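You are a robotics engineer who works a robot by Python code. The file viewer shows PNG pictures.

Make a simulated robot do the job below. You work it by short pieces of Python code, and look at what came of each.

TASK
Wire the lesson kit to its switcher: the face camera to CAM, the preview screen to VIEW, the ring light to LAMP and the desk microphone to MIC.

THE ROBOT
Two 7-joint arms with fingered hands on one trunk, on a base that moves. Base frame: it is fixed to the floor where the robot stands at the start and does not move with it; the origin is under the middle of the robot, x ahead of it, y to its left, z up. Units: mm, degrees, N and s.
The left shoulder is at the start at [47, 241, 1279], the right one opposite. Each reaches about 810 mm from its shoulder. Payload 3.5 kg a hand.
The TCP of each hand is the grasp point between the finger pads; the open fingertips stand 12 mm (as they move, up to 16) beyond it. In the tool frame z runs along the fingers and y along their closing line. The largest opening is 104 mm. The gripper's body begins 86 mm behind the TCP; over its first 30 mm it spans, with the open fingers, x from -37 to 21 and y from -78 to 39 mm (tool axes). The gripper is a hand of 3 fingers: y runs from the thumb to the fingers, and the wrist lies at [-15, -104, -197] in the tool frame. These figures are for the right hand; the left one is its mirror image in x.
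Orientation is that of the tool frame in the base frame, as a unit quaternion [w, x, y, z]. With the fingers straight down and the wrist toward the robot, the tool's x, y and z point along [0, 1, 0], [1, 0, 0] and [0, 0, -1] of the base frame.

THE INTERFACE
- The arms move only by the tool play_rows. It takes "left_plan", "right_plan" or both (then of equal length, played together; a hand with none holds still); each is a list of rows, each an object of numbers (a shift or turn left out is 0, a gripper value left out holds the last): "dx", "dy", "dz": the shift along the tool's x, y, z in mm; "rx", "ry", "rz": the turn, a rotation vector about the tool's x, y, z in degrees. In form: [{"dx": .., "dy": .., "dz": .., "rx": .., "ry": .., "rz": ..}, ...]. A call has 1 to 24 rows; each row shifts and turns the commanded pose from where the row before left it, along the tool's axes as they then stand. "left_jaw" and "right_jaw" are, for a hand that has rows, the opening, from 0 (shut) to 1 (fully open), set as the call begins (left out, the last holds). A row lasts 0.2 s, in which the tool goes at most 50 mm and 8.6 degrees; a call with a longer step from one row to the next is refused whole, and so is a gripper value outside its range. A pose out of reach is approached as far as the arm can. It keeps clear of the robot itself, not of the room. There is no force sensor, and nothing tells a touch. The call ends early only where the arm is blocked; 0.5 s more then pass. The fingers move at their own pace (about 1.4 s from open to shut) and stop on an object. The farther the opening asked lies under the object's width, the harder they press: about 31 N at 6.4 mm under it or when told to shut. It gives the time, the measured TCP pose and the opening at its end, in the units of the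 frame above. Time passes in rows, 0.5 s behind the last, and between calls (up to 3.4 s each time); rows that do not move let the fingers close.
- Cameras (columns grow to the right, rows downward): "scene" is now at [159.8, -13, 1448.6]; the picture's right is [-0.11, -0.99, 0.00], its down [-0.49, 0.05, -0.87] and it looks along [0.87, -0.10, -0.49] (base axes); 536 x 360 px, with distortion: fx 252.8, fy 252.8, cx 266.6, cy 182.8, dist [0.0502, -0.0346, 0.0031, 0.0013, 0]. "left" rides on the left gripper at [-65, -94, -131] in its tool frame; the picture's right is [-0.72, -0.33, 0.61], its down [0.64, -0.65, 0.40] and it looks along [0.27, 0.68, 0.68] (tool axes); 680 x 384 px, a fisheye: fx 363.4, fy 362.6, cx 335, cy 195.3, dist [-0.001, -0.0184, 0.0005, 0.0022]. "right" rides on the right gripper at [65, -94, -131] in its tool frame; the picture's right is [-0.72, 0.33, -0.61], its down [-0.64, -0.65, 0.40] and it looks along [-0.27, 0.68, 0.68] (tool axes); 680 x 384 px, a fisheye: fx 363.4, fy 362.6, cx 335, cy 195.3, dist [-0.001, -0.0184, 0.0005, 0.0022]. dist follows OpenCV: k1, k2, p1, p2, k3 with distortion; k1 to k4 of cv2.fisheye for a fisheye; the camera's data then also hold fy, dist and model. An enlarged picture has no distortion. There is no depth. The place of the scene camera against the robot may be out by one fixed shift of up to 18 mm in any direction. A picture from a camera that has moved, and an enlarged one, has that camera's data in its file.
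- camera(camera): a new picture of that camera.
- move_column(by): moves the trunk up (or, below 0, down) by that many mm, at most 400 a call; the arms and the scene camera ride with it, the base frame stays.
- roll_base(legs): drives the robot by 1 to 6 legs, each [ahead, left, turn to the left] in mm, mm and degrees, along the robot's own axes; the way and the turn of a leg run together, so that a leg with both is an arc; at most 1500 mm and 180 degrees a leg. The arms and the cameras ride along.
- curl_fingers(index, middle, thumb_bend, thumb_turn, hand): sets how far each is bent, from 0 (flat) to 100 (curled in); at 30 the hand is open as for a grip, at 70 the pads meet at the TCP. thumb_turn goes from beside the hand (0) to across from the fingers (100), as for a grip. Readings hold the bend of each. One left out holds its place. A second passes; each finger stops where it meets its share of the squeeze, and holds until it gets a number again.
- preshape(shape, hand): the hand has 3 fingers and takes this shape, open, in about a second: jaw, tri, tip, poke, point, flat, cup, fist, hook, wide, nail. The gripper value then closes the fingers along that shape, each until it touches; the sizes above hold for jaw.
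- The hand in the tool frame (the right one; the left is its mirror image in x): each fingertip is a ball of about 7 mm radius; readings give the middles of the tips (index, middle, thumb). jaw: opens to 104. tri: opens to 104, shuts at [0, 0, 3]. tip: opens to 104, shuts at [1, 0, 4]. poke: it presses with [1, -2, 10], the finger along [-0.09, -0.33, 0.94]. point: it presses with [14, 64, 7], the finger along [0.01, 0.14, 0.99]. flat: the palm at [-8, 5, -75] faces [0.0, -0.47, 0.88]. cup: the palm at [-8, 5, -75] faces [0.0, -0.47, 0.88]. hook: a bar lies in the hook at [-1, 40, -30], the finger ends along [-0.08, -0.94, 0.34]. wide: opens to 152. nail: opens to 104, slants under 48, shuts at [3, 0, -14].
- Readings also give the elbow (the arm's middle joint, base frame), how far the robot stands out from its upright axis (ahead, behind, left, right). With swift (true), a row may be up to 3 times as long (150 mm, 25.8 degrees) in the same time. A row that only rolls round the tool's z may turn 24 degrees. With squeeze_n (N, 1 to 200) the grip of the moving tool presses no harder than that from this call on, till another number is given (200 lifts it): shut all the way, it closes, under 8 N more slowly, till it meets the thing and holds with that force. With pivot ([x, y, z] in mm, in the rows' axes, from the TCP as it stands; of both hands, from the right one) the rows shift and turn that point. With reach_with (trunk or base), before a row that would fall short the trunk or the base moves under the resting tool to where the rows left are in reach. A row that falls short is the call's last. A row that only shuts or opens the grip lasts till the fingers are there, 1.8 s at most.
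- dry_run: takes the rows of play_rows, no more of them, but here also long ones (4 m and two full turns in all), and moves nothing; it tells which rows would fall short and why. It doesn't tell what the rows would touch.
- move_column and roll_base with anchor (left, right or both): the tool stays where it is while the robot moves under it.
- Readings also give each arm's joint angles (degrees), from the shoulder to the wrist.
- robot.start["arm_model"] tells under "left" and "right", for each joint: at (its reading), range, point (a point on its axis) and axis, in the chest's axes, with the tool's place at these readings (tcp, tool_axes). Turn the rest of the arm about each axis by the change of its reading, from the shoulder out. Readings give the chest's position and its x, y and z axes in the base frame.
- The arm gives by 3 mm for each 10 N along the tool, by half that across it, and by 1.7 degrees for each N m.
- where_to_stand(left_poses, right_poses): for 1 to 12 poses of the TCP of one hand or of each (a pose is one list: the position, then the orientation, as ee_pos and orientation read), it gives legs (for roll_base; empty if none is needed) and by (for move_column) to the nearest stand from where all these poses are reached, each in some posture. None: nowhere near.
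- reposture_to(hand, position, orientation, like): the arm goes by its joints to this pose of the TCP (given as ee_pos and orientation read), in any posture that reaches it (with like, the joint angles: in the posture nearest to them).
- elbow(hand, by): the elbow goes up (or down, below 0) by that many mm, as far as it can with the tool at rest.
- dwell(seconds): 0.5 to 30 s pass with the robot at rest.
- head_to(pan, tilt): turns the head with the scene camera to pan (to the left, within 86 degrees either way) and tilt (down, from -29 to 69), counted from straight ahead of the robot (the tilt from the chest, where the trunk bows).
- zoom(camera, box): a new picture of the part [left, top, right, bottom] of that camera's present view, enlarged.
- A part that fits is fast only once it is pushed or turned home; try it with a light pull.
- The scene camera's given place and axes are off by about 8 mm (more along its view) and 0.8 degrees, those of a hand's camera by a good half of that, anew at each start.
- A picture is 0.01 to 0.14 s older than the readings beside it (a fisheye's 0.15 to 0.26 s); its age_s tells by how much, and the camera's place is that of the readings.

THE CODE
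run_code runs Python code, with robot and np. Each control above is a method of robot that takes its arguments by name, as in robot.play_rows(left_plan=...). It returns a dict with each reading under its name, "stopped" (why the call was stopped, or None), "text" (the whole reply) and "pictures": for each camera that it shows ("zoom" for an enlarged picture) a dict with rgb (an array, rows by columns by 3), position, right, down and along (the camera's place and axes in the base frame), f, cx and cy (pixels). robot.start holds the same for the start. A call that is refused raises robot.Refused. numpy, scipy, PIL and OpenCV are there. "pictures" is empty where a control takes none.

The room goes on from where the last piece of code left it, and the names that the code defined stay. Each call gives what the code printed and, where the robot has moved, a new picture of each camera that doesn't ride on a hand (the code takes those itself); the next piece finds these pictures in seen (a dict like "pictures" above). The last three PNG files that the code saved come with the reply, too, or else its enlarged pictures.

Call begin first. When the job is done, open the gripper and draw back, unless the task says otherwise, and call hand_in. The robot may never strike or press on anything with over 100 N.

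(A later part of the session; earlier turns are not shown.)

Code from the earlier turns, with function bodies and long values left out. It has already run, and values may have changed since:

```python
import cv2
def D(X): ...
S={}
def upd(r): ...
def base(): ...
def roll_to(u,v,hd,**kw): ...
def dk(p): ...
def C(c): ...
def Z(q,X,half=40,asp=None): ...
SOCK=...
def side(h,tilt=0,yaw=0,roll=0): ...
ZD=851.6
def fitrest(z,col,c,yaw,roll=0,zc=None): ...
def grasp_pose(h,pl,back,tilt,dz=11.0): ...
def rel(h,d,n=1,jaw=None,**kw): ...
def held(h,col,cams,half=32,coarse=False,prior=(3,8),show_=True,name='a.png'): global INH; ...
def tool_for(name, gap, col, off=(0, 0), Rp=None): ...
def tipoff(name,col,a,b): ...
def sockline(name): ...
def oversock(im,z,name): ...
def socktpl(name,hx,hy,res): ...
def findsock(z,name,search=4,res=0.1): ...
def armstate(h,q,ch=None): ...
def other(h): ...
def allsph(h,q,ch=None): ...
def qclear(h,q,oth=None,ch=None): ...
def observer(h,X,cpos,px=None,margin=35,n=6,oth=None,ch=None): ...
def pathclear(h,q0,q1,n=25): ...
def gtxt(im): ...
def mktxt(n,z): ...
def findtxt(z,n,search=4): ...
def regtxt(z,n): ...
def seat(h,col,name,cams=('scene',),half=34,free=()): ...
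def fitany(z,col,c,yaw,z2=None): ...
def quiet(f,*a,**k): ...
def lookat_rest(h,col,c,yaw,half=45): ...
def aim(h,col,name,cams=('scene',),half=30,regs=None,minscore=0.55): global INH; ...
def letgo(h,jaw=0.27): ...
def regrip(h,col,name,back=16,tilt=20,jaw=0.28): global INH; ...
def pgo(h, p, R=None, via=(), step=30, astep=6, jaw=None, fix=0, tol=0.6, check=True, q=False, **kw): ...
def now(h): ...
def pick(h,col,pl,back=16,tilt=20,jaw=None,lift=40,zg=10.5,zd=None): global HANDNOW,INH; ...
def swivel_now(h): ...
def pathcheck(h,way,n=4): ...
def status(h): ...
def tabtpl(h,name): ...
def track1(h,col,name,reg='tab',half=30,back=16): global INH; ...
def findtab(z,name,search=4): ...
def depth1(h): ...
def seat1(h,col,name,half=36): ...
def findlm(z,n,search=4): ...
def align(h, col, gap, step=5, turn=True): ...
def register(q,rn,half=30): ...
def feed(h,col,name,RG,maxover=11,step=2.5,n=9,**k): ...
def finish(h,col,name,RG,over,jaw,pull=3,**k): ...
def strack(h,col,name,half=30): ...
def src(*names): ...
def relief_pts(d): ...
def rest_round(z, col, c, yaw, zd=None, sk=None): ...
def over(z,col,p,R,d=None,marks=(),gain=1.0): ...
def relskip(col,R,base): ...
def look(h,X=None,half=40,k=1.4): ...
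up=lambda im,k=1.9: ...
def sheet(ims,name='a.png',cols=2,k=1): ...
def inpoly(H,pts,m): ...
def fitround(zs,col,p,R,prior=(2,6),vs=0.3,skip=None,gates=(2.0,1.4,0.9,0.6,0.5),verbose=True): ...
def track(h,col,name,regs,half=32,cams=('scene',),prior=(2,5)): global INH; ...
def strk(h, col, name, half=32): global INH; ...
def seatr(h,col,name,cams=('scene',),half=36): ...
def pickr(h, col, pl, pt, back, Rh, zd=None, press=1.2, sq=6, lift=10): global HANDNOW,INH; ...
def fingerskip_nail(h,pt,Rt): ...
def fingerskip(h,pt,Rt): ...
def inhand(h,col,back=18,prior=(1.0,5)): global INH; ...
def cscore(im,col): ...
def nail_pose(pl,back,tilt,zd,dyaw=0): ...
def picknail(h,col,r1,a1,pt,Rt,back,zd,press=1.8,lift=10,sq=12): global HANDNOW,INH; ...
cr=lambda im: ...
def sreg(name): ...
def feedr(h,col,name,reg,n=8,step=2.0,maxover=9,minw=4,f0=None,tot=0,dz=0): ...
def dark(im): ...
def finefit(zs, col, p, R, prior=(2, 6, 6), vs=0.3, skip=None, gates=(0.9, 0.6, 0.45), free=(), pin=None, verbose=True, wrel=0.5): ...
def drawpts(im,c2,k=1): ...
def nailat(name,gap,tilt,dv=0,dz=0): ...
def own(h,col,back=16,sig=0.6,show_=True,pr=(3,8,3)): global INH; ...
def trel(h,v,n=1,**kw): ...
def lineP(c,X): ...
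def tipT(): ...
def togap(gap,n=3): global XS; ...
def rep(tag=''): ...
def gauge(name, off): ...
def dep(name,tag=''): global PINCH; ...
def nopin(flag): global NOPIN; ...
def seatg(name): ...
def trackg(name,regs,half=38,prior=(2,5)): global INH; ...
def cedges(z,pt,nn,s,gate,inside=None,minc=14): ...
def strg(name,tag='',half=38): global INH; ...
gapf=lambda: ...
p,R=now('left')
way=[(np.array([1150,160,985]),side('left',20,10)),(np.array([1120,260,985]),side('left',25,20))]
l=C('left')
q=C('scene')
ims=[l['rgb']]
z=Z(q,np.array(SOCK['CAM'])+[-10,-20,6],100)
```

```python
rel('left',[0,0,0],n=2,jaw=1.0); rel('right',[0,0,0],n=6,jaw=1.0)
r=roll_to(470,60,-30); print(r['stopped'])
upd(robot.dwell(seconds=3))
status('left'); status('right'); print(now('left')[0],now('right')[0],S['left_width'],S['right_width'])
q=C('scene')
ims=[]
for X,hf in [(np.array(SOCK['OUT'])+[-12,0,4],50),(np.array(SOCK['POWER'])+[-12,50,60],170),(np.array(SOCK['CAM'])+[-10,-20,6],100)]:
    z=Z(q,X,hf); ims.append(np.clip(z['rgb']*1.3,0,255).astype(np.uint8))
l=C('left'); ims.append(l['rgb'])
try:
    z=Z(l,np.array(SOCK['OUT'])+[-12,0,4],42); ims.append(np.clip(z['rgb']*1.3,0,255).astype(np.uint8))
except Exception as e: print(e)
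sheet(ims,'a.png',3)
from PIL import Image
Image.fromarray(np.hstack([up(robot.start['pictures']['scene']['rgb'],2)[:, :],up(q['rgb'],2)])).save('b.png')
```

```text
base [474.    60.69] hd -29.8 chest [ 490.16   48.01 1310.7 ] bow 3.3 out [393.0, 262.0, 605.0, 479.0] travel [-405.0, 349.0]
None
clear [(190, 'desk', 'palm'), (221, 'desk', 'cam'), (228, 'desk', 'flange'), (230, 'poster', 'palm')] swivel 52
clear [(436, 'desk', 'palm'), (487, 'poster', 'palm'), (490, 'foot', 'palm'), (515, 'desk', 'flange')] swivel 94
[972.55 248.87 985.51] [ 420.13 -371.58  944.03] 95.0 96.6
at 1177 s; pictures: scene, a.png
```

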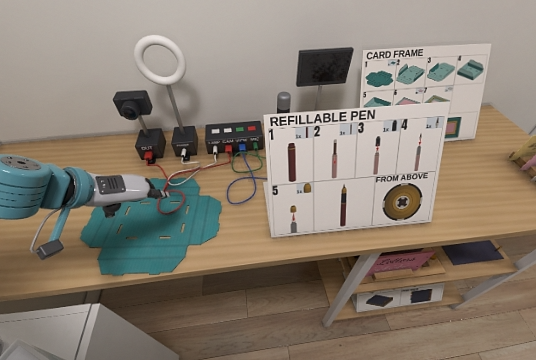

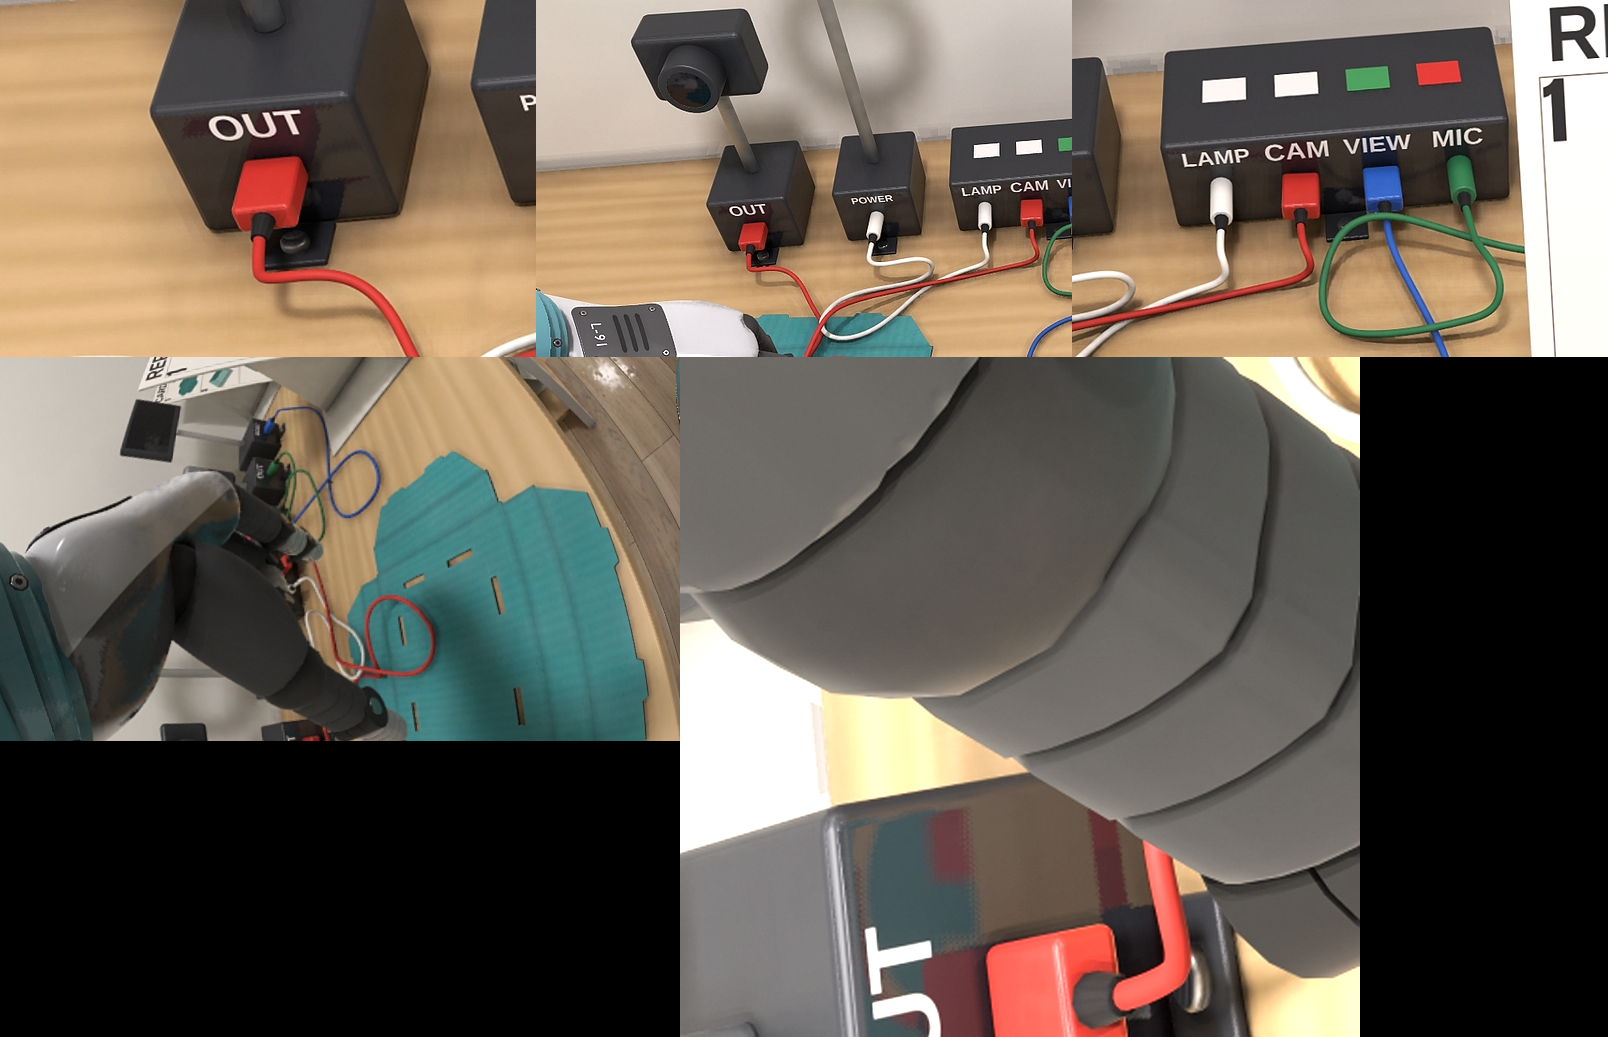

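```python
p0=robot.start['pictures']['scene']
def topdown(p):
    us=np.arange(1400,820,-1.); vs=np.arange(520,-560,-1.)
    U,V=np.meshgrid(us,vs,indexing='ij'); X=np.stack([U,V,np.full_like(U,ZD)],-1).reshape(-1,3)-p['position']
    c=np.stack([X@p['right'],X@p['down'],X@p['along']],-1)
    K=np.array([[p['f'],0,p['cx']],[0,p['fy'],p['cy']],[0,0,1]])
    uv=cv2.projectPoints(c.reshape(-1,1,3),np.zeros(3),np.zeros(3),K,np.array(p['dist'],float))[0].reshape(len(us),len(vs),2).astype(np.float32)
    return cv2.remap(p['rgb'],uv[...,0],uv[...,1],cv2.INTER_CUBIC)
a=topdown(dk(p0)); b=topdown(q['raw'])
sheet([a,b],'a.png',1)
```

```text
at 1177 s; pictures: a.png
```

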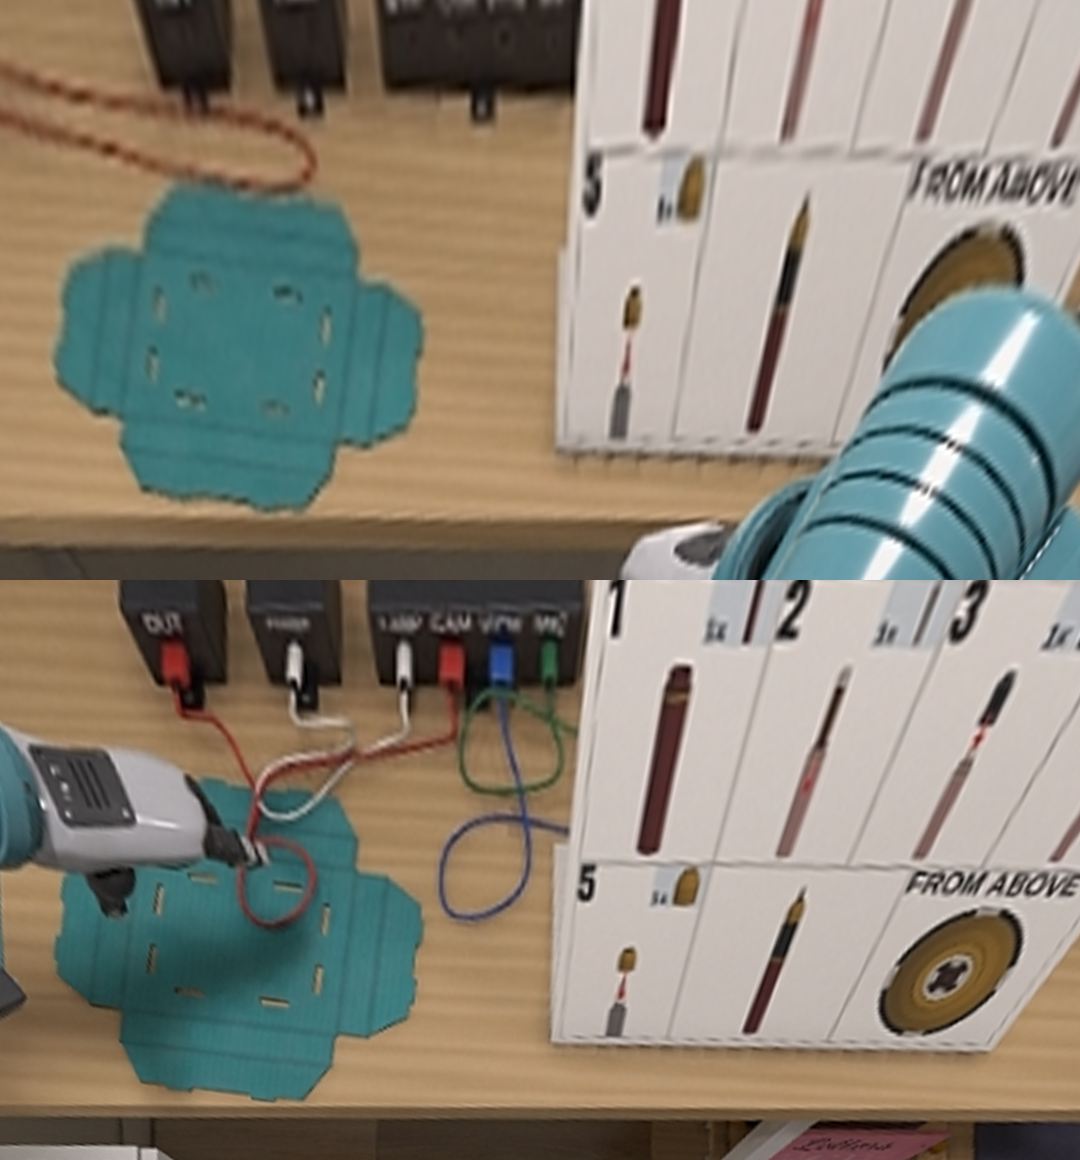

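Request:
hand_in()

```text
Handed in.
```

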